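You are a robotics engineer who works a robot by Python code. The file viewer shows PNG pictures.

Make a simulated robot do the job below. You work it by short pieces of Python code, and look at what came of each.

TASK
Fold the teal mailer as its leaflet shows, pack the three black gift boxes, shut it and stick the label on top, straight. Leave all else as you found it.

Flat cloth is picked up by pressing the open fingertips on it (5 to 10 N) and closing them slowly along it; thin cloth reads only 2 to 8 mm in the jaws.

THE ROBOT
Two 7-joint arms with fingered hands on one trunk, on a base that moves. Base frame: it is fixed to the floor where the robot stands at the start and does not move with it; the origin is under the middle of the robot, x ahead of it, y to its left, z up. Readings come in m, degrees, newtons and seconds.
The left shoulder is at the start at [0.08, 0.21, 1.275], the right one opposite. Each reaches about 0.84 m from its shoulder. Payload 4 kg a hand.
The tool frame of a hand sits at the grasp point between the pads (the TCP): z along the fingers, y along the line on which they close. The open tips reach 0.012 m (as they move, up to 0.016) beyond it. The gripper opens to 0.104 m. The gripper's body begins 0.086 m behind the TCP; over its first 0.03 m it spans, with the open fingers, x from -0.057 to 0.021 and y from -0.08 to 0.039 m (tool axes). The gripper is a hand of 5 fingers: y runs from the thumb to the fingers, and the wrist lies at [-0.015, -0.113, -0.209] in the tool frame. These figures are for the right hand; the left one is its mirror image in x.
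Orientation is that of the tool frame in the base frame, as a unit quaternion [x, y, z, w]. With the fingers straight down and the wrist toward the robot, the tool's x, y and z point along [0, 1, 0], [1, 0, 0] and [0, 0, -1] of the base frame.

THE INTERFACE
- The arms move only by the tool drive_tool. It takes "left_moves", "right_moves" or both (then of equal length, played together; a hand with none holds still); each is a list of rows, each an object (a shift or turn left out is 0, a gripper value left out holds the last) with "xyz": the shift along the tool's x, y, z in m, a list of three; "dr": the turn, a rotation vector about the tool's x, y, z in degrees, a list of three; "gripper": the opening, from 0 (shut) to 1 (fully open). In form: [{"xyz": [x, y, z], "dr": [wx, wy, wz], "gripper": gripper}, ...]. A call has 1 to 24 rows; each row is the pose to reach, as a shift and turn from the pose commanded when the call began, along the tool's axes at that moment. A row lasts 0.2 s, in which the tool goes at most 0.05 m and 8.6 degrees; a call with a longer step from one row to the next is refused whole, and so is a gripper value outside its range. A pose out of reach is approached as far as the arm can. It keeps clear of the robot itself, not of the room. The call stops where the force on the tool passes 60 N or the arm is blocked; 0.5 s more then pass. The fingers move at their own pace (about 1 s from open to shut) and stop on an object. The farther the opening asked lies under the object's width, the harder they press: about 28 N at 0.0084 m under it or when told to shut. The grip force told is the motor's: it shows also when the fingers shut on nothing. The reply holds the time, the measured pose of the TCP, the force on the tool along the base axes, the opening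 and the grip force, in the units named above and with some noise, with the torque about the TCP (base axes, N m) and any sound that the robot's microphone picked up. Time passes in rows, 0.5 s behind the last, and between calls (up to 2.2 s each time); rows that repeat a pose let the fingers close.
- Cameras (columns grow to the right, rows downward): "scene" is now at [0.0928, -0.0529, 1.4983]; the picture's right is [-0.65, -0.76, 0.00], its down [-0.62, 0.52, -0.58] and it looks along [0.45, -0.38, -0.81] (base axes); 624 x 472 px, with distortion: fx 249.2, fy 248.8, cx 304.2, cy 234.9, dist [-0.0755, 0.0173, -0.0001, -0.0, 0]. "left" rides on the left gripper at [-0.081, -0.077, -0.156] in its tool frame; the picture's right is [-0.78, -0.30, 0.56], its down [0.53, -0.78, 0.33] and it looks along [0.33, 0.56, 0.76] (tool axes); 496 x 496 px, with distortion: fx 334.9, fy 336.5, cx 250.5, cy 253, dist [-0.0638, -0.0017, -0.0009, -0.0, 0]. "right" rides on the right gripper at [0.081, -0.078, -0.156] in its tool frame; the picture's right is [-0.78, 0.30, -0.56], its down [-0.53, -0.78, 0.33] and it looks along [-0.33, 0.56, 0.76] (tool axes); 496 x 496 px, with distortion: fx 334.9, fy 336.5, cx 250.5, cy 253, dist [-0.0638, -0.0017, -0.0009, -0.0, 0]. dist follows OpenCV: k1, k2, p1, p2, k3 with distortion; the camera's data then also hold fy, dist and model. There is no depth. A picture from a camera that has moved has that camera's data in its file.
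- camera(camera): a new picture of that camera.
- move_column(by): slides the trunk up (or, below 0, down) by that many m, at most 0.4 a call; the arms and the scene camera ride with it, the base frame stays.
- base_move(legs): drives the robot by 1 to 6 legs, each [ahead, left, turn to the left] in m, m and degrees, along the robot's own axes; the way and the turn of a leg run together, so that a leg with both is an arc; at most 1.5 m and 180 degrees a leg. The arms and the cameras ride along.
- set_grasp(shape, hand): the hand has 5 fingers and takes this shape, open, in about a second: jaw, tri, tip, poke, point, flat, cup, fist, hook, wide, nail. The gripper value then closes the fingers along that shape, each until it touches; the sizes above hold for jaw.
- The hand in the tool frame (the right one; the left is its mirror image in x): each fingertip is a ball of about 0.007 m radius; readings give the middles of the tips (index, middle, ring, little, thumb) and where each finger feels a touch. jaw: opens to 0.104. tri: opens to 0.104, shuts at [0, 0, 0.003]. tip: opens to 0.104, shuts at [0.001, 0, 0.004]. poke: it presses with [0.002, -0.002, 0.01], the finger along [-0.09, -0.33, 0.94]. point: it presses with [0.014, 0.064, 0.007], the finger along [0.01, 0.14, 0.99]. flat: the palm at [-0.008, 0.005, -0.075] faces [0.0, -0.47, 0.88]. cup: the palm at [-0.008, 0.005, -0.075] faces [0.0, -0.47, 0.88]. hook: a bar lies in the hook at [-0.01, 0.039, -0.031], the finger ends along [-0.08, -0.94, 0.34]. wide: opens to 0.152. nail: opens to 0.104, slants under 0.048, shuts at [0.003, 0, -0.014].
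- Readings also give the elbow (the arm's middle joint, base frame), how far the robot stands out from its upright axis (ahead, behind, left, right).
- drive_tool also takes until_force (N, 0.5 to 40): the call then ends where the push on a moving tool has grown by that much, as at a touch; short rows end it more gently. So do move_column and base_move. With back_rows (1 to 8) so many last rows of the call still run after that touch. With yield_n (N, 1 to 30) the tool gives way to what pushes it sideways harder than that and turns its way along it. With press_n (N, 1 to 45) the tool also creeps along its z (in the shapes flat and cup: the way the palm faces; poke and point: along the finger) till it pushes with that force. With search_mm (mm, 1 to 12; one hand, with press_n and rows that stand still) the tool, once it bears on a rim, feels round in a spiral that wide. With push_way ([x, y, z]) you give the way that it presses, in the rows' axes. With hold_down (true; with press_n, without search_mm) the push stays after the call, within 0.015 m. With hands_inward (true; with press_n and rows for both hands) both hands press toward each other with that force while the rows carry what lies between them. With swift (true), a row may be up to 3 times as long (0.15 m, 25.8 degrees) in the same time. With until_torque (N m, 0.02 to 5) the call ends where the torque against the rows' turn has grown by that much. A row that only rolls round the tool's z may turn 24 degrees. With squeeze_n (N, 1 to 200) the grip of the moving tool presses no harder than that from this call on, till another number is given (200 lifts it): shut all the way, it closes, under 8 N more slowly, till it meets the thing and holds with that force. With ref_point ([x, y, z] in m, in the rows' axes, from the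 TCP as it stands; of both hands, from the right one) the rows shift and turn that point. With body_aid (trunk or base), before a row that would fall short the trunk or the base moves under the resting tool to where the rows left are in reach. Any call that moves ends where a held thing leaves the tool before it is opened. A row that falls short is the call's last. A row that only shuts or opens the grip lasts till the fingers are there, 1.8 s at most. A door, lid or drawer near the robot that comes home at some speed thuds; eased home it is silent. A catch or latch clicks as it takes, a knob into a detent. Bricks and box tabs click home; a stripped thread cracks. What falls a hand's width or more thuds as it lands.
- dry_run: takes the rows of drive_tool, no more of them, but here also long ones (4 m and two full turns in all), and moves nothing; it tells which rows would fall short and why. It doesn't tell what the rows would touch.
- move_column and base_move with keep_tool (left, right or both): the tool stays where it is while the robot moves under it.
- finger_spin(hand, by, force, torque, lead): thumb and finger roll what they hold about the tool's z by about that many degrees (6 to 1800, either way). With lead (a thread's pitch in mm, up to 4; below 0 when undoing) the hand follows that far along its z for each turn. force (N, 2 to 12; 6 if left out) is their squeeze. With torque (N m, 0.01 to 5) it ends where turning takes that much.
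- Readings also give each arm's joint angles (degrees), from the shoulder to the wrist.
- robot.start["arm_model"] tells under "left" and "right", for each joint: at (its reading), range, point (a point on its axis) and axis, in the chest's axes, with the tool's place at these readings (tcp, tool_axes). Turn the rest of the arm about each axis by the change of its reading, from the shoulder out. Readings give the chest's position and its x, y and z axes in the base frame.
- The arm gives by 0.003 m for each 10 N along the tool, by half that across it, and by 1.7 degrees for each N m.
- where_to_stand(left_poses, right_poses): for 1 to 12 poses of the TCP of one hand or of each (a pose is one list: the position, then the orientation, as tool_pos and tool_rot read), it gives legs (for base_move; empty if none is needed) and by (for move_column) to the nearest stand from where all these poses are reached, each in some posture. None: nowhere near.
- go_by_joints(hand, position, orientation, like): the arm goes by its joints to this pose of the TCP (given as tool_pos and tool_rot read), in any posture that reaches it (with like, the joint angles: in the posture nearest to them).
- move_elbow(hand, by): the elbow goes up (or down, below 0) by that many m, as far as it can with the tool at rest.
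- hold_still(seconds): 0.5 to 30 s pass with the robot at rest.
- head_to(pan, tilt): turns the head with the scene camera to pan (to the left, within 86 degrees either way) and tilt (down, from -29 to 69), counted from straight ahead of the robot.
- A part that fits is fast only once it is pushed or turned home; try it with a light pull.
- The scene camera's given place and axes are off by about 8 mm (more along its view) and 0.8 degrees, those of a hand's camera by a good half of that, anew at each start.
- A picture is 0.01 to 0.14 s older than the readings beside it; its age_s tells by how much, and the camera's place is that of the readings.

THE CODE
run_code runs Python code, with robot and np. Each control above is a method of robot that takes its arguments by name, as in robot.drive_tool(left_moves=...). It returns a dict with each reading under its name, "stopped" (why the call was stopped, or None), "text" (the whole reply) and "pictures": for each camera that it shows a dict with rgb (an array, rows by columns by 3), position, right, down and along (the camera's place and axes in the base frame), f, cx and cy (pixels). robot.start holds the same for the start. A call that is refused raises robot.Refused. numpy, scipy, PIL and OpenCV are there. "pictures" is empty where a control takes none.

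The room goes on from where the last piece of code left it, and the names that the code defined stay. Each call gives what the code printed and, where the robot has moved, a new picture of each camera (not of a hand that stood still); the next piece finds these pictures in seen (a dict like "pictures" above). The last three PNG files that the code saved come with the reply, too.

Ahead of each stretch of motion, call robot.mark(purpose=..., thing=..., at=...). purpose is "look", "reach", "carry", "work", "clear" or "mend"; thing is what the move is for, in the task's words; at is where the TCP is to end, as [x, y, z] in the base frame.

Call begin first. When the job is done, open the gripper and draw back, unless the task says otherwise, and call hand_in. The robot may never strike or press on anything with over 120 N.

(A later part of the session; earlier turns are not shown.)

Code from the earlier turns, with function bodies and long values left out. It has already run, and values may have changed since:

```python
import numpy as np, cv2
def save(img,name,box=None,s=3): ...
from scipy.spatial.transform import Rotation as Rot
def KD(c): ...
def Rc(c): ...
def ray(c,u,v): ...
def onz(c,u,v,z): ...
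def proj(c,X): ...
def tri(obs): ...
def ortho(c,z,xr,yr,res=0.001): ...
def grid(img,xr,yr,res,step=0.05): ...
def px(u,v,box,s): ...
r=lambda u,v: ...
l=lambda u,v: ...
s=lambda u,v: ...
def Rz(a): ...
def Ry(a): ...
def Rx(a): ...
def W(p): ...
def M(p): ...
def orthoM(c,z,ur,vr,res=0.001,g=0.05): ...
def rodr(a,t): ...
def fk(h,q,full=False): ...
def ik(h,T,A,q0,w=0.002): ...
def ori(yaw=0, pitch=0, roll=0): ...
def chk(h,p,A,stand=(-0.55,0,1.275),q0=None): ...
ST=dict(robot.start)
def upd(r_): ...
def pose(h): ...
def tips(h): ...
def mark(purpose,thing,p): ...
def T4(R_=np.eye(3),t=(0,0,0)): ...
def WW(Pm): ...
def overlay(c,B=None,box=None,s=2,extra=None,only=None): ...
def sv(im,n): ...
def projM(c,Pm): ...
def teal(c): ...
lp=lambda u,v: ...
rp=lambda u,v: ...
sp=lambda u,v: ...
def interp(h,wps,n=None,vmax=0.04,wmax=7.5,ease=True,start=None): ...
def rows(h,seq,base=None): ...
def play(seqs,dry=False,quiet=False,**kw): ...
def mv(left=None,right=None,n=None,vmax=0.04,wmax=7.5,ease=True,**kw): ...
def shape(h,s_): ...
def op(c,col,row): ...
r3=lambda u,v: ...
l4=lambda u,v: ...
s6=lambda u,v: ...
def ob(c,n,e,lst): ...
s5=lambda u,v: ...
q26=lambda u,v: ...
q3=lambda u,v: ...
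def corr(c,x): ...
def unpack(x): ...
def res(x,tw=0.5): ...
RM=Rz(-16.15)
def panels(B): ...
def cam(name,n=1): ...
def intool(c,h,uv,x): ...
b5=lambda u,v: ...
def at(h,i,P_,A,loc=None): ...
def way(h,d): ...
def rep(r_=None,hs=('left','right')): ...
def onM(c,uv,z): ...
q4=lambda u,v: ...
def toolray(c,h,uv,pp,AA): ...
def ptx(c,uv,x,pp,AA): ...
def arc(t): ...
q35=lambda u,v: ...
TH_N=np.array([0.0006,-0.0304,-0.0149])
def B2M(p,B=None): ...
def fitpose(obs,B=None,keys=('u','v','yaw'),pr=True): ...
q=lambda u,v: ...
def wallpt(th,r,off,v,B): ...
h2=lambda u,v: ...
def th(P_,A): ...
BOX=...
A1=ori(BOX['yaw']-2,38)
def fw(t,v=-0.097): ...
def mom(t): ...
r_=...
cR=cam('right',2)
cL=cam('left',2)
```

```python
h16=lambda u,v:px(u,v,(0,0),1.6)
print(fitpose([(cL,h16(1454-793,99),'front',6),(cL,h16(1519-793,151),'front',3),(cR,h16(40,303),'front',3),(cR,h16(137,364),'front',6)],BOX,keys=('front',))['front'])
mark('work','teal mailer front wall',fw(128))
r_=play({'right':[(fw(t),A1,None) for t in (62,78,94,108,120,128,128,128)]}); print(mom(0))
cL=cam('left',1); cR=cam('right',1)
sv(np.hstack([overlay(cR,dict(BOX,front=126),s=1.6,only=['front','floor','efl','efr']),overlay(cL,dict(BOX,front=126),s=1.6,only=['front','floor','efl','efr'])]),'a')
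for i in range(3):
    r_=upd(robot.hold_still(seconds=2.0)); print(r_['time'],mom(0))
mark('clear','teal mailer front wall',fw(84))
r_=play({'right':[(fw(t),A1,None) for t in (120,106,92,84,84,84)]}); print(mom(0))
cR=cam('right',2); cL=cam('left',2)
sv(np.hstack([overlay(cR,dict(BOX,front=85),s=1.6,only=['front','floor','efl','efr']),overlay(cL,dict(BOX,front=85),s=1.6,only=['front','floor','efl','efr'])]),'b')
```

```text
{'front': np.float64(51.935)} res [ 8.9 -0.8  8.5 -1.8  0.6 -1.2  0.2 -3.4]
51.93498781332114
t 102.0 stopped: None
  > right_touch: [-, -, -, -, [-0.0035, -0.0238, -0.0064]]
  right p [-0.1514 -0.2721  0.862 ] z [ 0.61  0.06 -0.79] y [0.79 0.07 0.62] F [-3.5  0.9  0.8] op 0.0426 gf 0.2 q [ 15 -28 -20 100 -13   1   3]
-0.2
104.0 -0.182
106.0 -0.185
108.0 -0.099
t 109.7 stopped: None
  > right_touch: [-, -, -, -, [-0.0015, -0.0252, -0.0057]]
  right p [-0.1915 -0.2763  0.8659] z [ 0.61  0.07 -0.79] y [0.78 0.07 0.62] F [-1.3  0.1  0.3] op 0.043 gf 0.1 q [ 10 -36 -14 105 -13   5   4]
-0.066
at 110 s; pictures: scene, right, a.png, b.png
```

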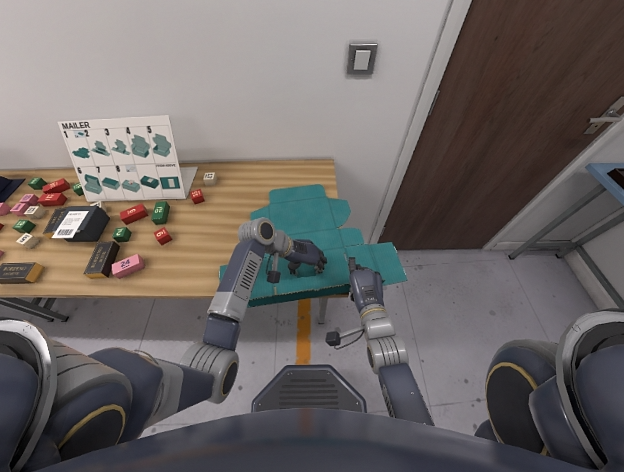

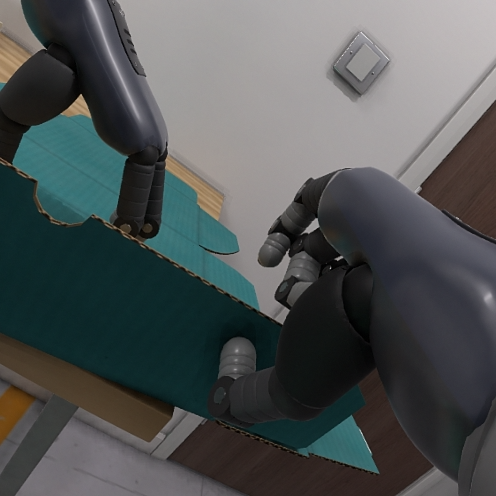

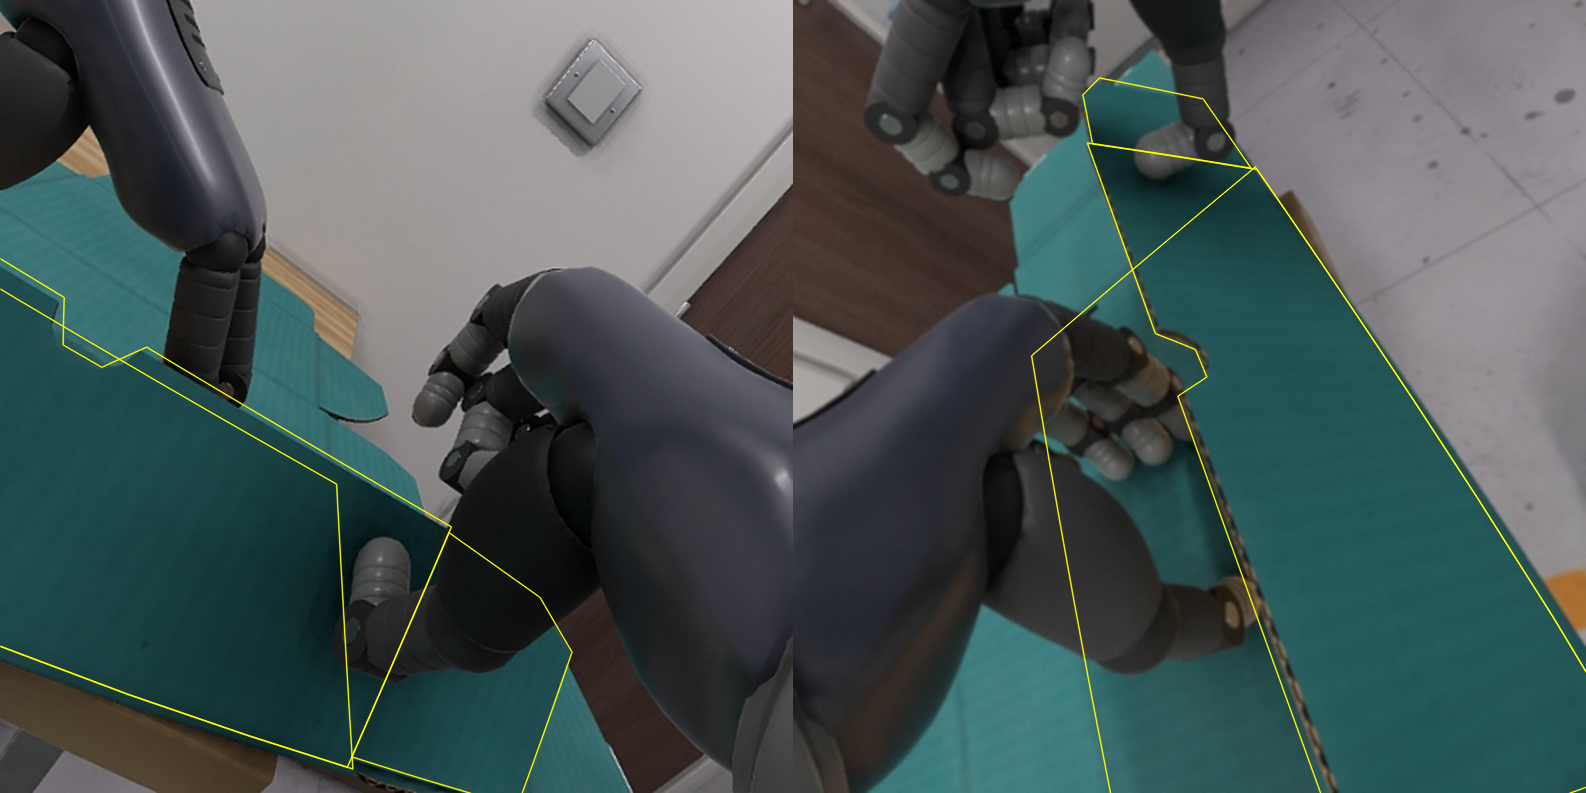

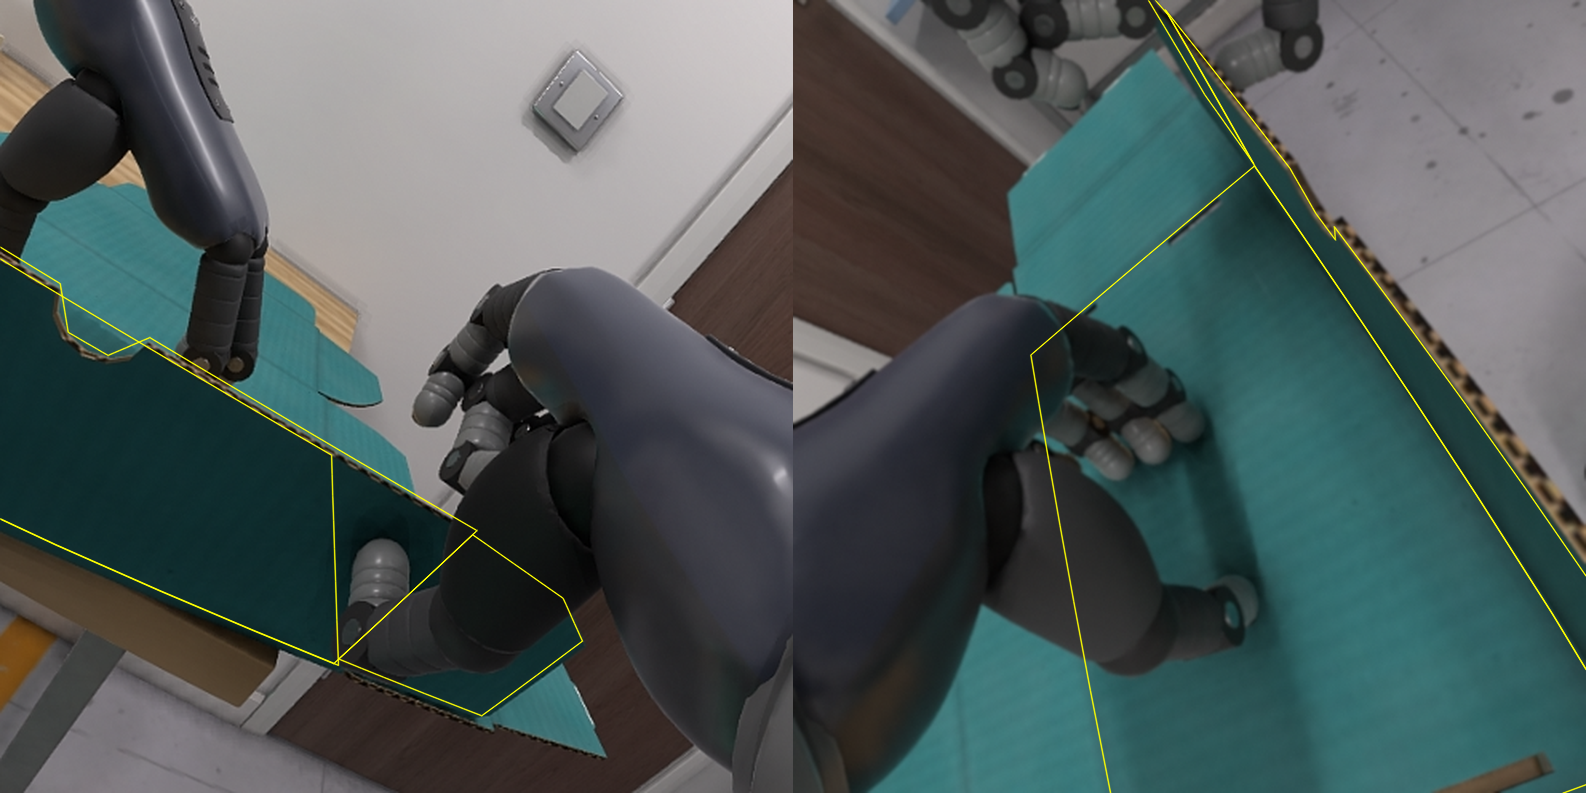

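```python
r_=play({'right':[(fw(t),A1,None) for t in (76,66,60)]}); print(mom(0))
def frontang(c):
    # follow the top edge of the front wall in the left picture: teal/not-teal border along picture rows
    tl=teal(c); out=[]
    for row in (150,190,230):
        x=np.where(cv2.GaussianBlur(tl,(3,3),0)[row,300:]>0.25)[0]; out.append(300+x.max())
    return out
cL=cam('left',2); print(frontang(cL))
sv(np.hstack([overlay(cL,dict(BOX,front=a),(250,0,496,300),s=2.2,only=['front']) for a in (70,75,80)]),'a')
r_=upd(robot.hold_still(seconds=3.0)); rep(r_,('right',))
cL=cam('left',2); print(frontang(cL))
sv(np.hstack([overlay(cL,dict(BOX,front=a),(250,0,496,300),s=2.2,only=['front']) for a in (70,75,80)]),'b')
```

```text
t 111.3 stopped: None
  right p [-0.2173 -0.2803  0.8603] z [ 0.61  0.06 -0.79] y [0.78 0.08 0.62] F [-0.  -0.2  0.1] op 0.0432 gf 0.1 q [  9 -41 -13 105 -13  10   3]
0.001
[np.int64(408), np.int64(446), np.int64(483)]
t 114.3 stopped: None
  right p [-0.2174 -0.2804  0.8601] z [ 0.61  0.06 -0.79] y [0.78 0.08 0.62] F [0.3 0.1 0.5] op 0.0432 gf 0.1 q [  9 -41 -13 105 -13  10   3]
[np.int64(409), np.int64(448), np.int64(485)]
at 114 s; pictures: scene, right, a.png, b.png
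```

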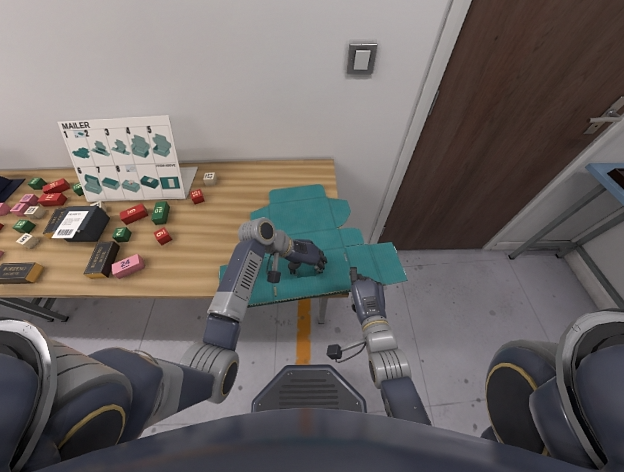

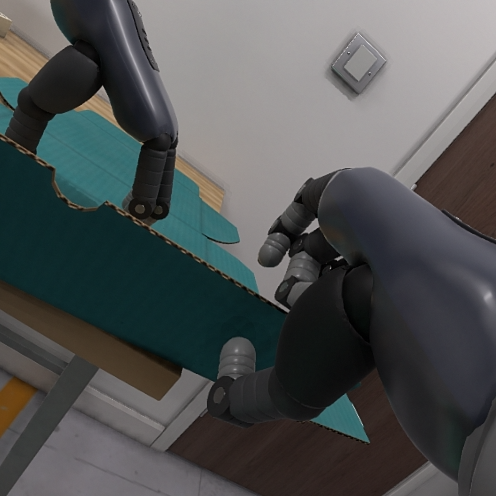

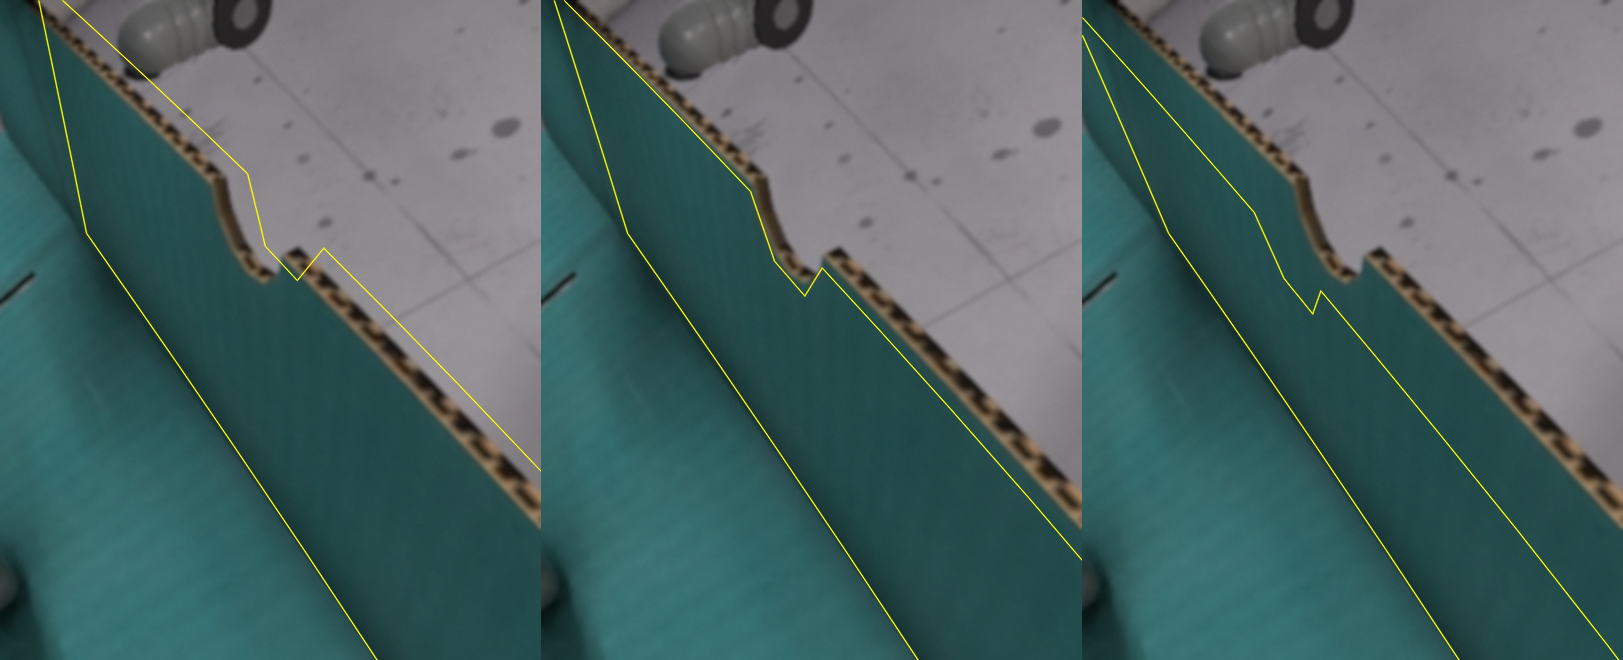

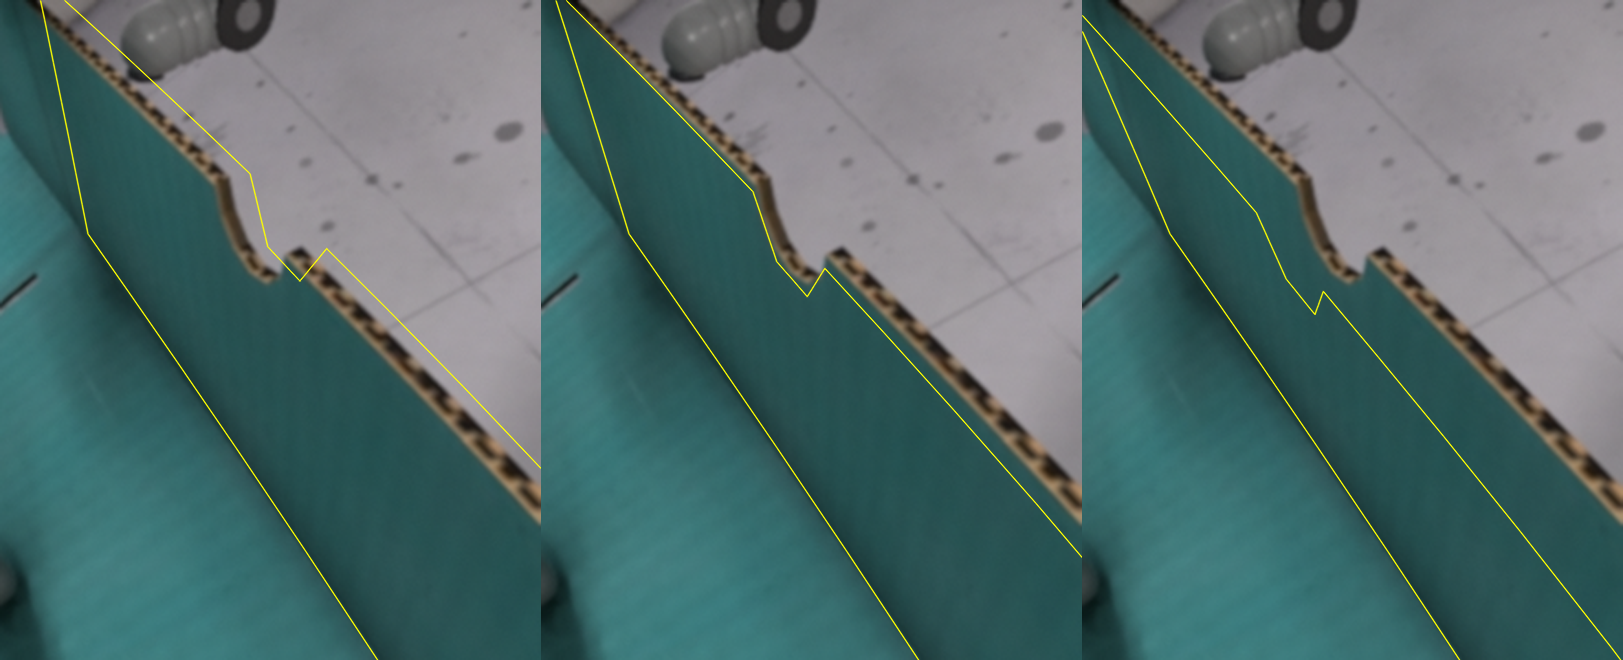

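```python
mark('work','teal mailer front wall',fw(143))
r_=play({'right':[(fw(t),A1,None) for t in (72,88,104,118,130,138,143,143)]}); rep(None,('left',))
cL=cam('left',1)
a=np.hstack([overlay(cL,dict(BOX,front=a_),(150,50,420,450),s=1.8,only=['front']) for a_ in (136,141)])
mark('clear','teal mailer front wall',fw(72))
r_=play({'right':[(fw(t),A1,None) for t in (134,120,104,88,76,72)]})
cL=cam('left',2)
sv(a,'a'); sv(np.hstack([overlay(cL,dict(BOX,front=a_),(250,0,496,400),s=2.0,only=['front']) for a_ in (84,88,92)]),'b')
```

```text
t 116.4 stopped: None
  > right_touch: [-, -, -, -, [-0.0031, -0.0236, -0.007]]
  right p [-0.1426 -0.2701  0.8523] z [ 0.61  0.06 -0.79] y [0.78 0.08 0.62] F [-6.5 -0.7  4.9] op 0.0424 gf 0.1 q [ 16 -26 -21  98 -12   2   3]
  left p [-0.1462 -0.156   0.8147] z [ 0.01  0.   -1.  ] y [ 0.14 -0.99  0.  ] F [ 0.1  1.3 24.3] op 0.0521 gf 0.0 q [-19  18   5  76  33 -80 -71]
t 118.1 stopped: None
  right p [-0.2024 -0.2784  0.8634] z [ 0.61  0.07 -0.79] y [0.78 0.08 0.62] F [-0.6 -0.2 -0.5] op 0.0434 gf 0.0 q [  9 -38 -14 105 -12   7   3]
at 118 s; pictures: scene, right, a.png, b.png
```

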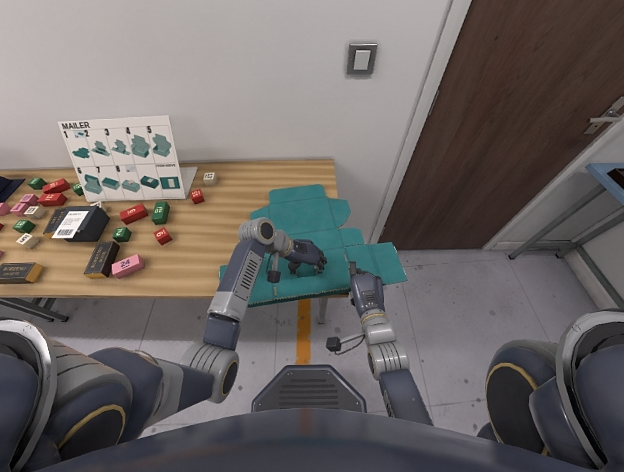

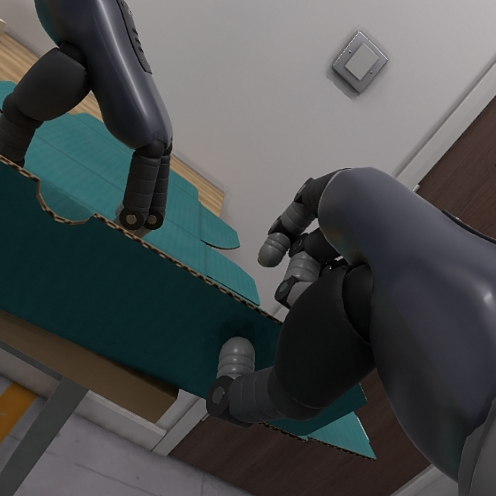

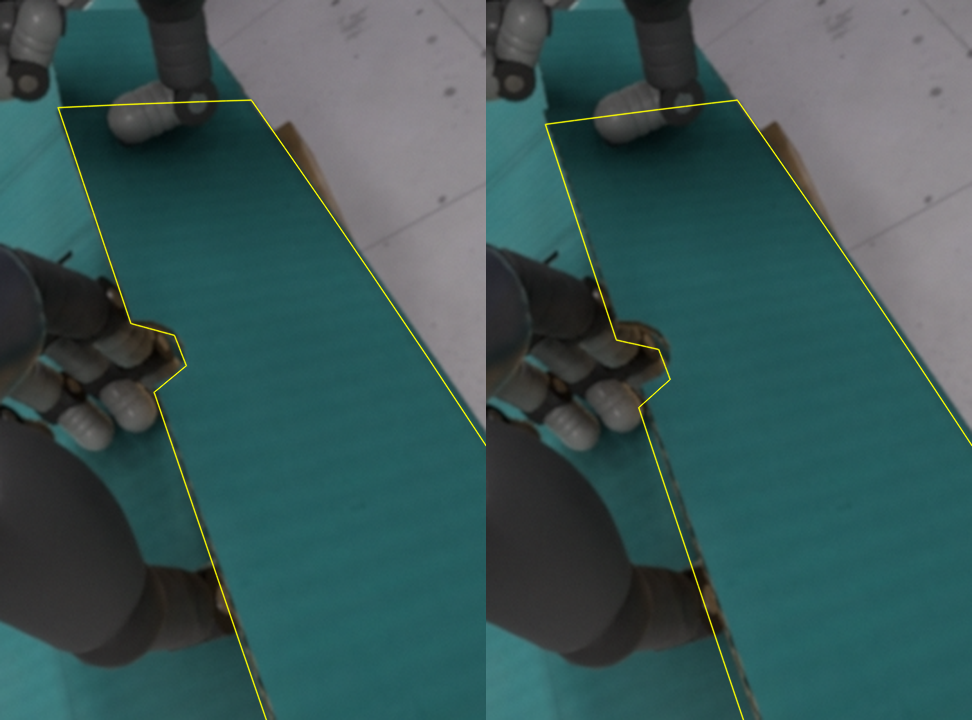

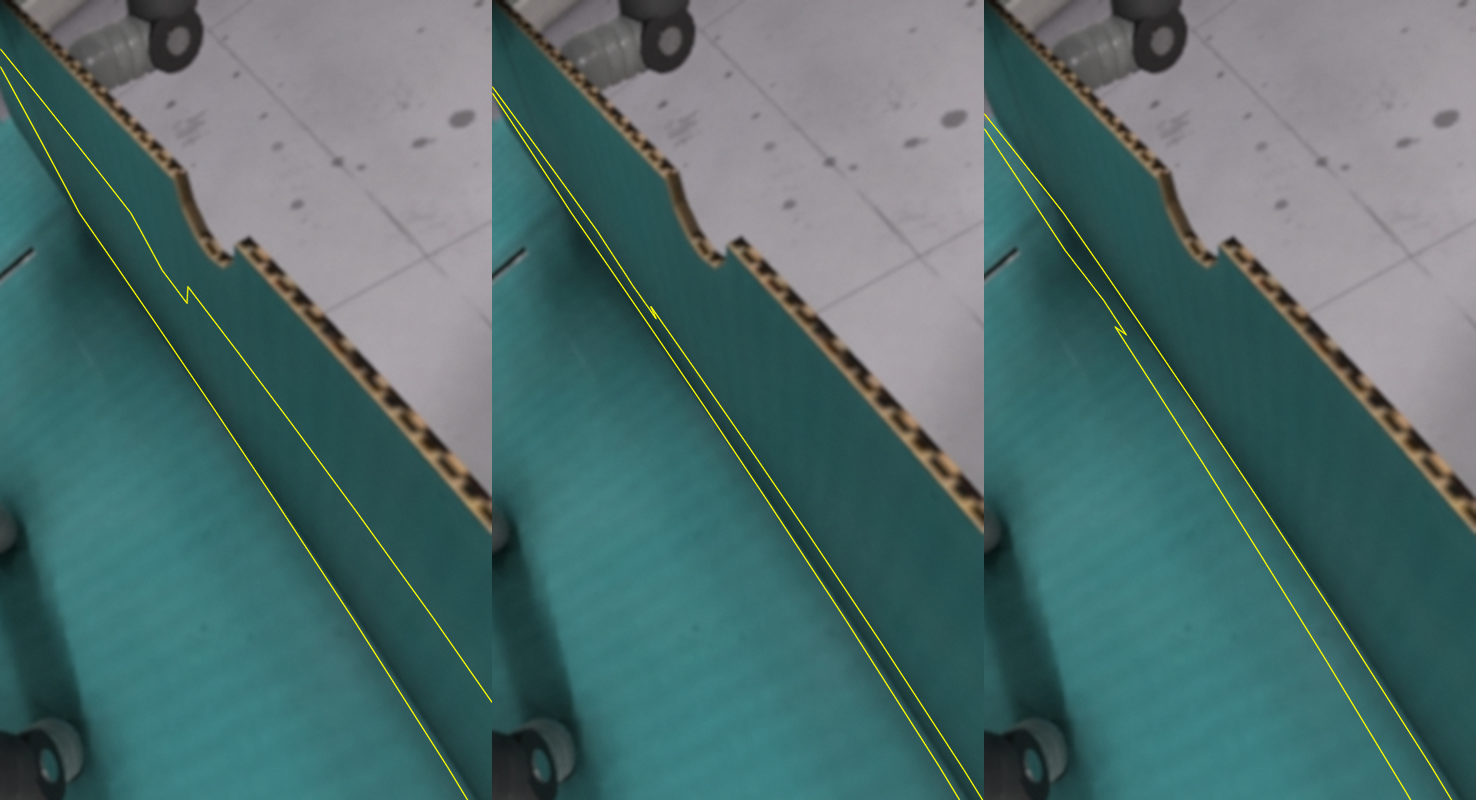

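```python
BOX['front']=76
FLAT_R=np.array([[0.0105,0.0936,-0.0209],[-0.0111,0.1022,-0.0153],[-0.0326,0.094,-0.0198],[-0.052,0.0729,-0.032],[0.043,0.055,-0.0465]])
def bw(th,r,off,v,B=None):
    t=np.radians(th); return B2M((0.0765+r*np.cos(t)+off*np.sin(t),v,0.8025+r*np.sin(t)-off*np.cos(t)),B)
yb=BOX['yaw']
def backpath(yaw,pit=0):
    A=ori(yb+yaw,pit); out=[]
    for P_ in (B2M((0.18,-0.152,0.745)),B2M((0.175,-0.152,0.80)),bw(25,0.085,0.011,-0.125),bw(55,0.072,0.011,-0.108),bw(90,0.066,0.011,-0.105),bw(140,0.064,0.011,-0.105)):
        out.append((P_-A@FLAT_R[0],A,None))
    return out
ch=M(ST['chest position']); print(ch)
for st in (ch,ch+(0.06,0,0),ch+(0.06,0,-0.08),ch+(0.06,-0.05,-0.08)):
  for yaw in (60,72):
    print(st,yaw); q=[20,40,0,40,30,-80,-100]
    for P_,A,_ in backpath(yaw):
        o=chk('right',P_,A,st,q); q=o[0]; print('   ',*o)
AL=Rz(yb)@Ry(-20)@ori(-90); print(AL[:,2])
for st in (ch,ch+(0.06,0,0),ch+(0.06,0,-0.08),ch+(0.06,-0.05,-0.08)): print(chk('left',B2M((-0.033,0.02,0.813)),AL,st,ST['left_joint angles']))
```

```text
[-0.5848 -0.1562  1.2761]
[-0.5848 -0.1562  1.2761] 60
    [  14.   54.    1.    3.   44.  -54. -107.] 0.0051 5.7 [-0.28 -0.42  1.09]
    [ 15.  54.  -1.  13.  41. -68. -99.] 0.0 0.0 [-0.28 -0.43  1.09]
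    [ 14.  43.  -2.  37.  39. -77. -88.] 0.0 0.0 [-0.32 -0.41  1.04]
    [ 14.  35.  -2.  56.  38. -84. -81.] 0.0 0.0 [-0.36 -0.4   1.02]
    [ 15.  28.  -2.  69.  37. -90. -79.] 0.0 0.0 [-0.39 -0.4   1.  ]
    [ 17.  18.  -1.  79.  37. -92. -81.] 0.0 0.0 [-0.44 -0.39  0.99]
[-0.5848 -0.1562  1.2761] 72
    [  13.   55.  -11.    3.   53.  -53. -115.] 0.0127 13.7 [-0.28 -0.42  1.09]
    [  15.   61.  -18.    3.   58.  -64. -111.] 0.0054 6.6 [-0.26 -0.43  1.11]
    [  15.   59.  -19.   10.   57.  -74. -104.] 0.0 0.0 [-0.27 -0.43  1.11]
    [ 20.  46. -21.  40.  53. -83. -90.] 0.0 0.0 [-0.32 -0.44  1.06]
    [ 25.  38. -22.  56.  50. -89. -86.] 0.0 0.0 [-0.36 -0.44  1.03]
    [ 30.  27. -22.  68.  47. -92. -87.] 0.0 0.0 [-0.41 -0.43  1.  ]
[-0.5248 -0.1562  1.2761] 60
    [  16.   41.    5.   25.   37.  -68. -102.] 0.0 0.0 [-0.27 -0.41  1.04]
    [ 15.  36.   4.  44.  35. -79. -93.] 0.0 0.0 [-0.29 -0.41  1.02]
    [ 13.  30.   4.  58.  35. -85. -86.] 0.0 0.0 [-0.32 -0.39  1.01]
    [ 12.  23.   4.  72.  35. -90. -81.] 0.0 0.0 [-0.35 -0.38  0.99]
    [ 13.  17.   4.  83.  36. -95. -80.] 0.0 0.0 [-0.38 -0.38  0.98]
    [ 15.   7.   6.  91.  37. -96. -84.] 0.0 0.0 [-0.43 -0.37  0.98]
[-0.5248 -0.1562  1.2761] 72
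    [  16.   54.    2.    3.   39.  -64. -116.] 0.0024 2.9 [-0.22 -0.43  1.08]
    [  16.   48.    0.   24.   37.  -79. -106.] 0.0 0.0 [-0.24 -0.42  1.06]
    [ 14.  40.  -0.  44.  37. -87. -97.] 0.0 0.0 [-0.28 -0.41  1.03]
    [ 14.  32.   0.  60.  37. -94. -91.] 0.0 0.0 [-0.31 -0.4   1.01]
    [ 15.  25.   0.  73.  37. -99. -89.] 0.0 0.0 [-0.34 -0.39  1.  ]
    [  18.   15.    1.   82.   37. -101.  -92.] 0.0 0.0 [-0.39 -0.38  0.98]
[-0.5248 -0.1562  1.1961] 60
    [ 15.  37.   3.  48.  35. -83. -90.] 0.0 0.0 [-0.29 -0.41  0.94]
    [ 15.  36.   3.  58.  35. -91. -84.] 0.0 0.0 [-0.29 -0.41  0.94]
    [ 13.  32.   3.  70.  35. -96. -77.] 0.0 0.0 [-0.31 -0.4   0.93]
    [  12.   28.    3.   82.   36. -102.  -72.] 0.0 0.0 [-0.33 -0.39  0.92]
    [  13.   22.    4.   92.   37. -107.  -71.] 0.0 0.0 [-0.35 -0.39  0.91]
    [  15.   13.    6.  101.   38. -108.  -74.] 0.0 0.0 [-0.4  -0.38  0.9 ]
[-0.5248 -0.1562  1.1961] 72
    [  16.   48.    2.   29.   35.  -83. -103.] 0.0 0.0 [-0.24 -0.42  0.98]
    [ 16.  46.   2.  43.  35. -93. -96.] 0.0 0.0 [-0.25 -0.42  0.97]
    [ 13.  41.   2.  57.  36. -99. -89.] 0.0 0.0 [-0.27 -0.41  0.96]
    [  12.   35.    2.   71.   37. -105.  -83.] 0.0 0.0 [-0.29 -0.4   0.94]
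    [  13.   30.    3.   82.   38. -111.  -81.] 0.0 0.0 [-0.32 -0.39  0.93]
    [  15.   20.    4.   92.   39. -113.  -83.] 0.0 0.0 [-0.36 -0.39  0.91]
[-0.5248 -0.2062  1.1961] 60
    [ 10.  34.   2.  52.  36. -80. -84.] 0.0 0.0 [-0.3  -0.44  0.94]
    [ 10.  34.   2.  62.  35. -88. -78.] 0.0 0.0 [-0.3  -0.44  0.94]
    [  7.  30.   1.  73.  35. -93. -71.] 0.0 0.0 [-0.31 -0.43  0.93]
    [  6.  26.   1.  85.  35. -98. -66.] 0.0 0.0 [-0.33 -0.43  0.92]
    [   7.   21.    2.   95.   36. -103.  -64.] 0.0 0.0 [-0.36 -0.42  0.91]
    [   8.   10.    3.  104.   37. -103.  -67.] 0.0 0.0 [-0.41 -0.42  0.9 ]
[-0.5248 -0.2062  1.1961] 72
    [ 10.  45.   2.  35.  36. -82. -97.] 0.0 0.0 [-0.25 -0.45  0.97]
    [ 10.  43.   2.  48.  36. -91. -90.] 0.0 0.0 [-0.26 -0.45  0.96]
    [  7.  39.   2.  60.  36. -96. -83.] 0.0 0.0 [-0.28 -0.44  0.95]
    [   6.   34.    2.   73.   37. -102.  -78.] 0.0 0.0 [-0.3  -0.43  0.94]
    [   7.   28.    3.   85.   38. -107.  -75.] 0.0 0.0 [-0.32 -0.43  0.92]
    [   8.   18.    3.   95.   38. -109.  -77.] 0.0 0.0 [-0.37 -0.42  0.91]
[ 0.339   0.0455 -0.9397]
(array([-23.,  -1.,   0.,  94.,  26., -60., -73.]), np.float64(0.0), np.float64(0.0), array([-0.53,  0.06,  0.98]))
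(array([-24., -12.,  -4., 103.,  23., -57., -68.]), np.float64(0.0), np.float64(0.0), array([-0.52,  0.09,  0.99]))
(array([-25.,  -8.,  -3., 116.,  20., -72., -61.]), np.float64(0.0), np.float64(0.0), array([-0.5 ,  0.08,  0.9 ]))
(array([-20., -12.,   3., 119.,  27., -75., -71.]), np.float64(0.0), np.float64(0.0), array([-0.52,  0.03,  0.91]))
at 118 s; pictures: none, as the robot has not moved
```

```python
BN=dict(BOX,u=-0.140,v=-0.168,yaw=-12.0)
FN_=np.array([0,0.882,0.471]); PN_=np.array([0,-0.471,0.882])
def paddle(th,beta,B):
    t=np.radians(th); b=np.radians(beta); er=np.array([np.cos(t),0,np.sin(t)]); n=np.array([-np.sin(t),0,np.cos(t)]); f=np.cos(b)*np.array([0,1.,0])+np.sin(b)*er
    Hw=np.stack([np.cross(f,n),f,n],1); Ht=np.stack([[1,0,0],FN_,PN_],1)
    return Rz(B['yaw'])@Hw@Ht.T
def padpose(th,B):
    thh=np.interp(th,[-20,0,100,141],[0,0,100,110]); beta=np.interp(th,[0,40,90,141],[8,0,-22,-35])
    A=paddle(thh,beta,B); r=np.interp(th,[0,90,141],[0.055,0.058,0.062]); v=np.interp(th,[0,25,60,141],[-0.112,-0.112,-0.095,-0.085])
    return bw(th,r,0.0105,v,B)-A@FLAT_R[2],A,None
ch=M(ST['chest position'])
for dz in (-0.16,-0.2):
    st=ch+(0,0,dz); print(dz)
    for q in ([10,30,0,40,30,-60,-30],[10,30,0,40,-100,60,100],[10,30,0,40,-100,60,-100],[10,30,0,40,30,-60,100]):
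        print(' seed',q)
        for t in (100,141,60,25,0,-15):
            P_,A,_=padpose(t,BN); o=chk('right',P_,A,st,q); q=o[0]; print('   ',t,*o)
        break
    AL=Rz(BN['yaw'])@Ry(-20)@ori(-90); print(chk('left',B2M((-0.036,0.02,0.813),BN),AL,st,ST['left_joint angles']))
for t in (-15,0,25,60,100,141):
    P_,A,_=padpose(t,BN); print(t,np.round(P_+FLAT_R@A.T,3).tolist())
```

```text
-0.16
 seed [10, 30, 0, 40, 30, -60, -30]
    100 [  38.   42.  -30.   73.   90. -114.   12.] 0.0 0.0 [-0.36 -0.49  0.88]
    141 [  42.   33.  -34.   96.   78. -113.   18.] 0.0 0.0 [-0.4  -0.47  0.86]
    60 [  33.   64.  -89.   20.  163. -114.    7.] 0.0005 0.8 [-0.29 -0.53  0.98]
    25 [  30.   52.  -67.    7.  163. -114.   35.] 0.0027 4.1 [-0.32 -0.5   0.93]
    0 [  33.   46.  -62.   11.  163. -106.   54.] 0.0 0.0 [-0.34 -0.49  0.9 ]
    -15 [  29.   46.  -60.    3.  163. -110.   52.] 0.0001 0.2 [-0.33 -0.48  0.9 ]
(array([ -16.,   19.,    3.,  106.,   37., -102.,  -80.]), np.float64(0.0), np.float64(0.0), array([-0.43,  0.03,  0.83]))
-0.2
 seed [10, 30, 0, 40, 30, -60, -30]
    100 [  39.   46.  -31.   75.   95. -114.   18.] 0.0 0.0 [-0.35 -0.5   0.86]
    141 [  42.   39.  -35.   98.   85. -113.   25.] 0.0 0.0 [-0.38 -0.49  0.83]
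    60 [  35.   60.  -60.   29.  140. -114.   19.] 0.0 0.0 [-0.31 -0.53  0.92]
    25 [  32.   53.  -53.   14.  151. -114.   41.] 0.0 0.0 [-0.32 -0.5   0.89]
    0 [ 43.  41. -55.  31. 152. -97.  64.] 0.0 0.0 [-0.38 -0.51  0.84]
    -15 [ 42.  41. -55.  28. 152. -99.  61.] 0.0 0.0 [-0.38 -0.5   0.84]
(array([ -15.,   25.,    2.,  109.,   38., -108.,  -75.]), np.float64(0.0), np.float64(0.0), array([-0.4 ,  0.03,  0.79]))
-15 [[0.001, -0.319, 0.777], [-0.016, -0.303, 0.778], [-0.039, -0.304, 0.778], [-0.066, -0.32, 0.777], [0.016, -0.374, 0.773]]
0 [[0.006, -0.32, 0.791], [-0.011, -0.303, 0.792], [-0.035, -0.305, 0.792], [-0.061, -0.321, 0.791], [0.02, -0.375, 0.787]]
25 [[0.003, -0.316, 0.834], [-0.013, -0.301, 0.826], [-0.035, -0.305, 0.817], [-0.057, -0.324, 0.807], [0.022, -0.369, 0.843]]
60 [[-0.025, -0.284, 0.883], [-0.036, -0.274, 0.864], [-0.048, -0.285, 0.847], [-0.061, -0.31, 0.833], [-0.011, -0.328, 0.915]]
100 [[-0.086, -0.254, 0.901], [-0.083, -0.254, 0.878], [-0.084, -0.272, 0.862], [-0.088, -0.302, 0.855], [-0.096, -0.281, 0.95]]
141 [[-0.13, -0.233, 0.884], [-0.124, -0.238, 0.861], [-0.124, -0.258, 0.85], [-0.129, -0.289, 0.848], [-0.147, -0.248, 0.935]]
at 118 s; pictures: none, as the robot has not moved
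```

```python
PINCH=np.array([0.002,0,-0.011])
for yw,dz in ((-26,-0.12),(-32,-0.10),(-32,-0.14)):
    BN=dict(BOX,u=-0.135,v=-0.160,yaw=yw); st=ch+(0,0,dz); print(yw,dz); q=[10,30,0,40,30,-60,-30]
    for t in (141,100,60,25,0,-15):
        P_,A,_=padpose(t,BN); o=chk('right',P_,A,st,q); q=o[0]; print('   ',t,*o)
    AL=Rz(BN['yaw'])@Ry(-20)@ori(-90); print('L',*chk('left',B2M((-0.036,0.02,0.813),BN),AL,st,ST['left_joint angles']))
    A=ori(yw,14); Pp=wallpt(76,0.062,0.0015,-0.097,BN)-A@PINCH; print('pinch',Pp,*chk('right',Pp,A,ch,ST['right_joint angles']))
    r_=robot.dry_run(right_moves=rows('right',[(Pp,A,None)]),left_moves=rows('left',[(B2M((-0.036,0.02,0.822),BN),AL,None)])); print(r_['text'].split('\n')[0])
    Pn=panels(BN); print(np.round(Pn['floor'][:,:2],3).tolist(),np.round(Pn['back'][:,:2],3).tolist(),np.round(Pn['il'][:,:2],3).tolist())
```

```text
-26 -0.12
    141 [  14.   12.    3.  109.   57. -114.   16.] 0.0 0.0 [-0.46 -0.37  0.86]
    100 [  30.   23.   -9.   89.   74. -114.   14.] 0.0 0.0 [-0.42 -0.42  0.87]
    60 [  34.   34.  -14.   46.   99. -114.   22.] 0.0 0.0 [-0.38 -0.45  0.9 ]
    25 [  34.   32.   -7.   27.  110. -112.   37.] 0.0 0.0 [-0.39 -0.45  0.89]
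    0 [  34.   22.   -4.   34.  115. -101.   58.] 0.0 0.0 [-0.43 -0.42  0.87]
    -15 [  34.   23.   -5.   29.  114. -103.   55.] 0.0 0.0 [-0.42 -0.42  0.87]
L [ -11.   21.    3.   94.   42. -105.  -99.] 0.0 0.0 [-0.42  0.04  0.87]
pinch [-0.2596 -0.2094  0.8516] [ 36. -44. -59. 103. -85. -51.  70.] 0.0 0.0 [-0.69 -0.25  1.07]
every row is in reach
[[-0.257, -0.236], [-0.12, -0.303], [-0.013, -0.084], [-0.15, -0.017]] [[-0.119, -0.301], [-0.014, -0.086], [0.056, -0.12], [-0.048, -0.335]] [[-0.11, 0.058], [0.022, -0.006], [0.053, 0.064], [-0.075, 0.126]]
-32 -0.1
    141 [  13.    4.    3.  113.   54. -107.   16.] 0.0 0.0 [-0.5  -0.36  0.88]
    100 [  18.   15.    8.   95.   67. -114.   12.] 0.0 0.0 [-0.45 -0.38  0.88]
    60 [  32.   26.   -2.   54.   92. -114.   22.] 0.0 0.0 [-0.41 -0.42  0.9 ]
    25 [  32.   24.    4.   34.  103. -112.   36.] 0.0 0.0 [-0.42 -0.42  0.89]
    0 [  30.   16.    7.   38.  110. -101.   55.] 0.0 0.0 [-0.45 -0.4   0.88]
    -15 [  31.   17.    7.   33.  109. -103.   52.] 0.0 0.0 [-0.45 -0.4   0.88]
L [ -10.   22.    2.   89.   42. -105. -107.] 0.0 0.0 [-0.41  0.04  0.89]
pinch [-0.264  -0.1961  0.8516] [ 39. -43. -65.  99. -89. -59.  77.] 0.0 0.0 [-0.68 -0.24  1.06]
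every row is in reach
[[-0.264, -0.223], [-0.135, -0.304], [-0.006, -0.097], [-0.135, -0.016]] [[-0.134, -0.302], [-0.007, -0.099], [0.06, -0.141], [-0.067, -0.343]] [[-0.087, 0.055], [0.037, -0.023], [0.076, 0.043], [-0.045, 0.118]]
-32 -0.14
    141 [  12.   10.    4.  117.   56. -113.   24.] 0.0 0.0 [-0.48 -0.37  0.84]
    100 [  27.   18.   -2.   99.   73. -114.   21.] 0.0 0.0 [-0.44 -0.4   0.85]
    60 [  31.   25.   -1.   62.   95. -114.   30.] 0.0 0.0 [-0.41 -0.42  0.86]
    25 [  32.   20.    5.   48.  107. -109.   46.] 0.0 0.0 [-0.43 -0.41  0.85]
    0 [ 30.  12.   6.  52. 113. -97.  64.] 0.0 0.0 [-0.47 -0.38  0.84]
    -15 [ 30.  12.   6.  49. 113. -98.  61.] 0.0 0.0 [-0.47 -0.38  0.84]
L [  -9.   25.    2.   92.   44. -111. -102.] 0.0 0.0 [-0.4   0.04  0.86]
pinch [-0.264  -0.1961  0.8516] [ 39. -43. -65.  99. -89. -59.  77.] 0.0 0.0 [-0.68 -0.24  1.06]
every row is in reach
[[-0.264, -0.223], [-0.135, -0.304], [-0.006, -0.097], [-0.135, -0.016]] [[-0.134, -0.302], [-0.007, -0.099], [0.06, -0.141], [-0.067, -0.343]] [[-0.087, 0.055], [0.037, -0.023], [0.076, 0.043], [-0.045, 0.118]]
at 118 s; pictures: scene
```

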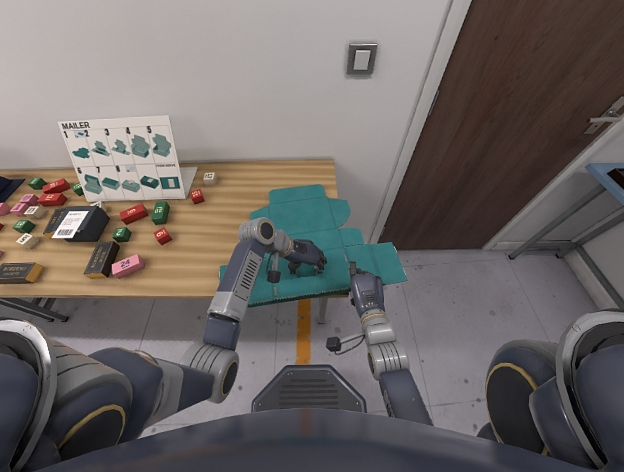

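```python
BN=dict(BOX,u=-0.133,v=-0.160,yaw=-28.0); DZ=np.array([0,0,0.12])
Ap=ori(BN['yaw'],14); Pp=wallpt(76,0.062,0.0015,-0.097,BN)-Ap@PINCH
AL=Rz(BN['yaw'])@Ry(-20)@ori(-90); PL=B2M((-0.036,0.02,0.813),BN)
def tipat(P_,A): return np.array(P_)-A@FLAT_R[2]
A0_=padpose(-15,BN)[1]
Ah=Rz(-35)@paddle(85,-25,BN)
Ah2=Rz(-12)@paddle(35,-5,BN)
T_=[(Pp+(-0.01,-0.02,0.06),Ap,None),(tipat(B2M((0.02,-0.24,0.93),BN),Ah),Ah,None),(tipat(B2M((0.12,-0.23,0.86),BN),Ah2),Ah2,None),(tipat(bw(-17,0.055,0.0105,-0.215,BN),A0_),A0_,None),padpose(-17,BN)]
full=T_+[padpose(t,BN) for t in (0,20,40,60,80,100,120,141)]
print([round(np.degrees(Rot.from_matrix(a[1].T@b[1]).magnitude())) for a,b in zip(full[:-1],full[1:])])
r_=robot.dry_run(right_moves=rows('right',[(a+DZ,b,c) for a,b,c in full]),left_moves=rows('left',[(PL+DZ,AL,None)]*len(full))); print(r_['text'])
```

```text
[90, 54, 35, 0, 0, 20, 20, 22, 22, 21, 7, 7]
right hand would fall short: row 2, 3, 4, 5, 6, 7 (row 2: the arm would meet the robot's body; short by 0.127 m and 74.0 degrees; another posture of the arm reaches the last pose; with body_aid the robot looks for a place from which the rows are in reach)
left fingertips at the last pose, as now bent (base frame): [[0.362, -0.481, 0.914], [0.373, -0.492, 0.92], [0.383, -0.503, 0.928], [0.389, -0.511, 0.946], [0.413, -0.437, 0.917]]
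right fingertips at the last pose, as now bent (base frame): [[0.311, -0.569, 1.013], [0.287, -0.604, 1.033], [0.282, -0.62, 1.027], [0.28, -0.633, 1.023], [0.255, -0.574, 1.032]]
at 118 s; pictures: scene
```

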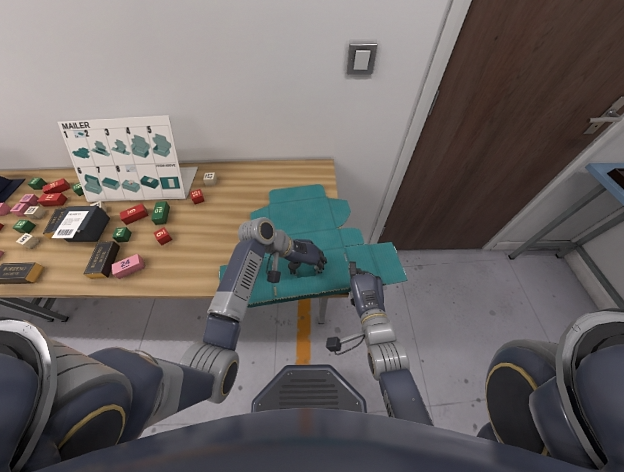

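```python
Ah=Rz(-15)@paddle(110,-25,BN); Ah2=Rz(-8)@paddle(50,-8,BN)
T_=[(Pp+(0.0,-0.02,0.05),Ap,None),(np.array([-0.19,-0.36,0.92]),ori(15,5),None),(tipat(B2M((0.12,-0.23,0.89),BN),Ah),Ah,None),(tipat(B2M((0.135,-0.23,0.85),BN),Ah2),Ah2,None),(tipat(bw(-17,0.055,0.0105,-0.215,BN),A0_),A0_,None),padpose(-17,BN)]
full=T_+[padpose(t,BN) for t in (0,20,40,60,80,100,120,141)]
print([round(np.degrees(Rot.from_matrix(a[1].T@b[1]).magnitude())) for a,b in zip(full[:-1],full[1:])])
r_=robot.dry_run(right_moves=rows('right',[(a+DZ,b,c) for a,b,c in full]),left_moves=rows('left',[(PL+DZ,AL,None)]*len(full))); print(r_['text'].split('\n')[0])
q=[36,-44,-59,103,-85,-51,70]
for a,b,c in full:
    o=chk('right',a,b,ch-DZ,q); q=o[0]; print(*o)
```

```text
[44, 62, 62, 51, 0, 0, 20, 20, 22, 22, 21, 7, 7]
right hand would fall short: row 2, 3, 4, 5, 6, 7, 8 (row 2: joint 5, 7 at its end (1 is at the shoulder); short by 0.056 m and 16.0 degrees; another posture of the arm reaches the last pose; with body_aid the robot looks for a place from which the rows are in reach)
[ 47. -60. -82. 126. -93. -61.  42.] 0.0 0.0 [-0.7  -0.19  1.01]
[106. -17. -90. 138.   7. -95. -33.] 0.0063 8.3 [-0.5  -0.27  0.87]
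[  88.   28.  -53.  101.   88. -105.   13.] 0.0 0.0 [-0.52 -0.5   0.89]
[  68.   39.  -50.   44.  124. -114.   26.] 0.0 0.0 [-0.45 -0.54  0.92]
[  63.   30.  -47.   24.  135. -109.   53.] 0.0 0.0 [-0.46 -0.49  0.89]
[ 53.  24. -46.  33. 139. -95.  50.] 0.0 0.0 [-0.45 -0.46  0.88]
[ 55.  23. -46.  38. 138. -93.  54.] 0.0 0.0 [-0.46 -0.46  0.88]
[  49.   31.  -46.   32.  137. -103.   38.] 0.0 0.0 [-0.42 -0.48  0.89]
[  49.   35.  -47.   36.  132. -105.   25.] 0.0 0.0 [-0.41 -0.49  0.9 ]
[  52.   37.  -51.   50.  121. -103.   19.] 0.0 0.0 [-0.41 -0.51  0.91]
[ 58.  37. -54.  70. 108. -99.  18.] 0.0 0.0 [-0.43 -0.52  0.91]
[ 66.  32. -59.  92.  92. -95.  18.] 0.0 0.0 [-0.46 -0.51  0.9 ]
[ 69.  28. -63. 102.  84. -95.  22.] 0.0 0.0 [-0.48 -0.5   0.89]
[ 73.  23. -68. 111.  72. -95.  26.] 0.0 0.0 [-0.49 -0.48  0.88]
at 118 s; pictures: scene
```

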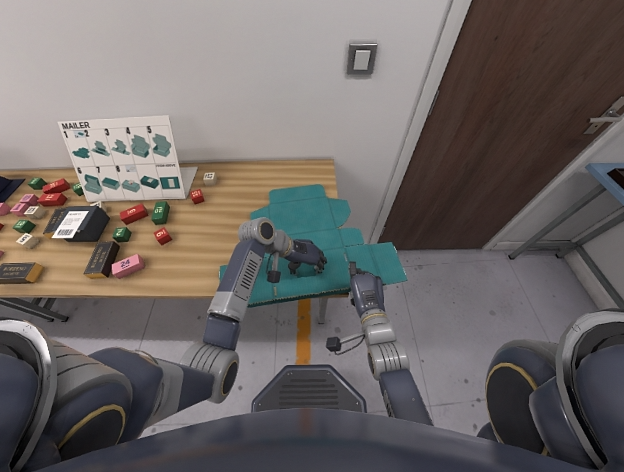

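```python
Ap0=ori(BOX['yaw'],14); Pp0=wallpt(76,0.062,0.0015,-0.097,BOX)-Ap0@PINCH
W3=(tipat(B2M((0.12,-0.23,0.89),BN),Ah)+DZ,Ah,None)
pre=[(Pp0,Ap0,None),(Pp,Ap,None),(Pp+(0.0,-0.015,0.05),Ap,None),(np.array([-0.17,-0.33,0.94]),ori(5,10),None),W3]
post=[(a+DZ,b,c) for a,b,c in T_[3:]+[padpose(t,BN) for t in (0,20,40,60,80,100,120,141)]]
pl,Al=pose('left')
r_=robot.dry_run(right_moves=rows('right',pre+post),left_moves=rows('left',[(pl,Al,None)]+[(PL,AL,None)]*4+[(PL+DZ,AL,None)]*len(post))); print(r_['text'].split('\n')[0])
q=ST['right_joint angles']
for a,b,c in pre+post:
    o=chk('right',a,b,ch,q); q=o[0]; print(*o)
```

```text
right hand would fall short: row 7, 8, 9, 10 (row 7: joint 1, 7 at its end (1 is at the shoulder); short by 0.033 m and 107.0 degrees; another posture of the arm reaches the last pose; with body_aid the robot looks for a place from which the rows are in reach)
[  6. -31. -14. 116.  -7. -35.  -1.] 0.0 0.0 [-0.68 -0.35  1.03]
[ 21. -25. -64. 102. -71. -74.  76.] 0.0 0.0 [-0.64 -0.33  1.01]
[ 21. -26. -65. 112. -70. -78.  67.] 0.0 0.0 [-0.64 -0.33  1.01]
[ 33. -13. -30. 125.   2. -67. -11.] 0.0 0.0 [-0.58 -0.33  0.99]
[  71.   22.  -29.  101.   79. -114.   12.] 0.0 0.0 [-0.48 -0.46  0.99]
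[  68.   39.  -50.   44.  124. -114.   26.] 0.0 0.0 [-0.45 -0.54  1.04]
[  63.   30.  -47.   24.  135. -109.   53.] 0.0 0.0 [-0.46 -0.49  1.01]
[ 53.  24. -46.  33. 139. -95.  50.] 0.0 0.0 [-0.45 -0.46  1.  ]
[ 55.  23. -46.  38. 138. -93.  54.] 0.0 0.0 [-0.46 -0.46  1.  ]
[  49.   31.  -46.   32.  137. -103.   38.] 0.0 0.0 [-0.42 -0.48  1.01]
[  49.   35.  -47.   36.  132. -105.   25.] 0.0 0.0 [-0.41 -0.49  1.02]
[  52.   37.  -51.   50.  121. -103.   19.] 0.0 0.0 [-0.41 -0.51  1.03]
[ 58.  37. -54.  70. 108. -99.  18.] 0.0 0.0 [-0.43 -0.52  1.03]
[ 66.  32. -59.  92.  92. -95.  18.] 0.0 0.0 [-0.46 -0.51  1.02]
[ 69.  28. -63. 102.  84. -95.  22.] 0.0 0.0 [-0.48 -0.5   1.01]
[ 73.  23. -68. 111.  72. -95.  26.] 0.0 0.0 [-0.49 -0.48  1.  ]
at 118 s; pictures: scene
```

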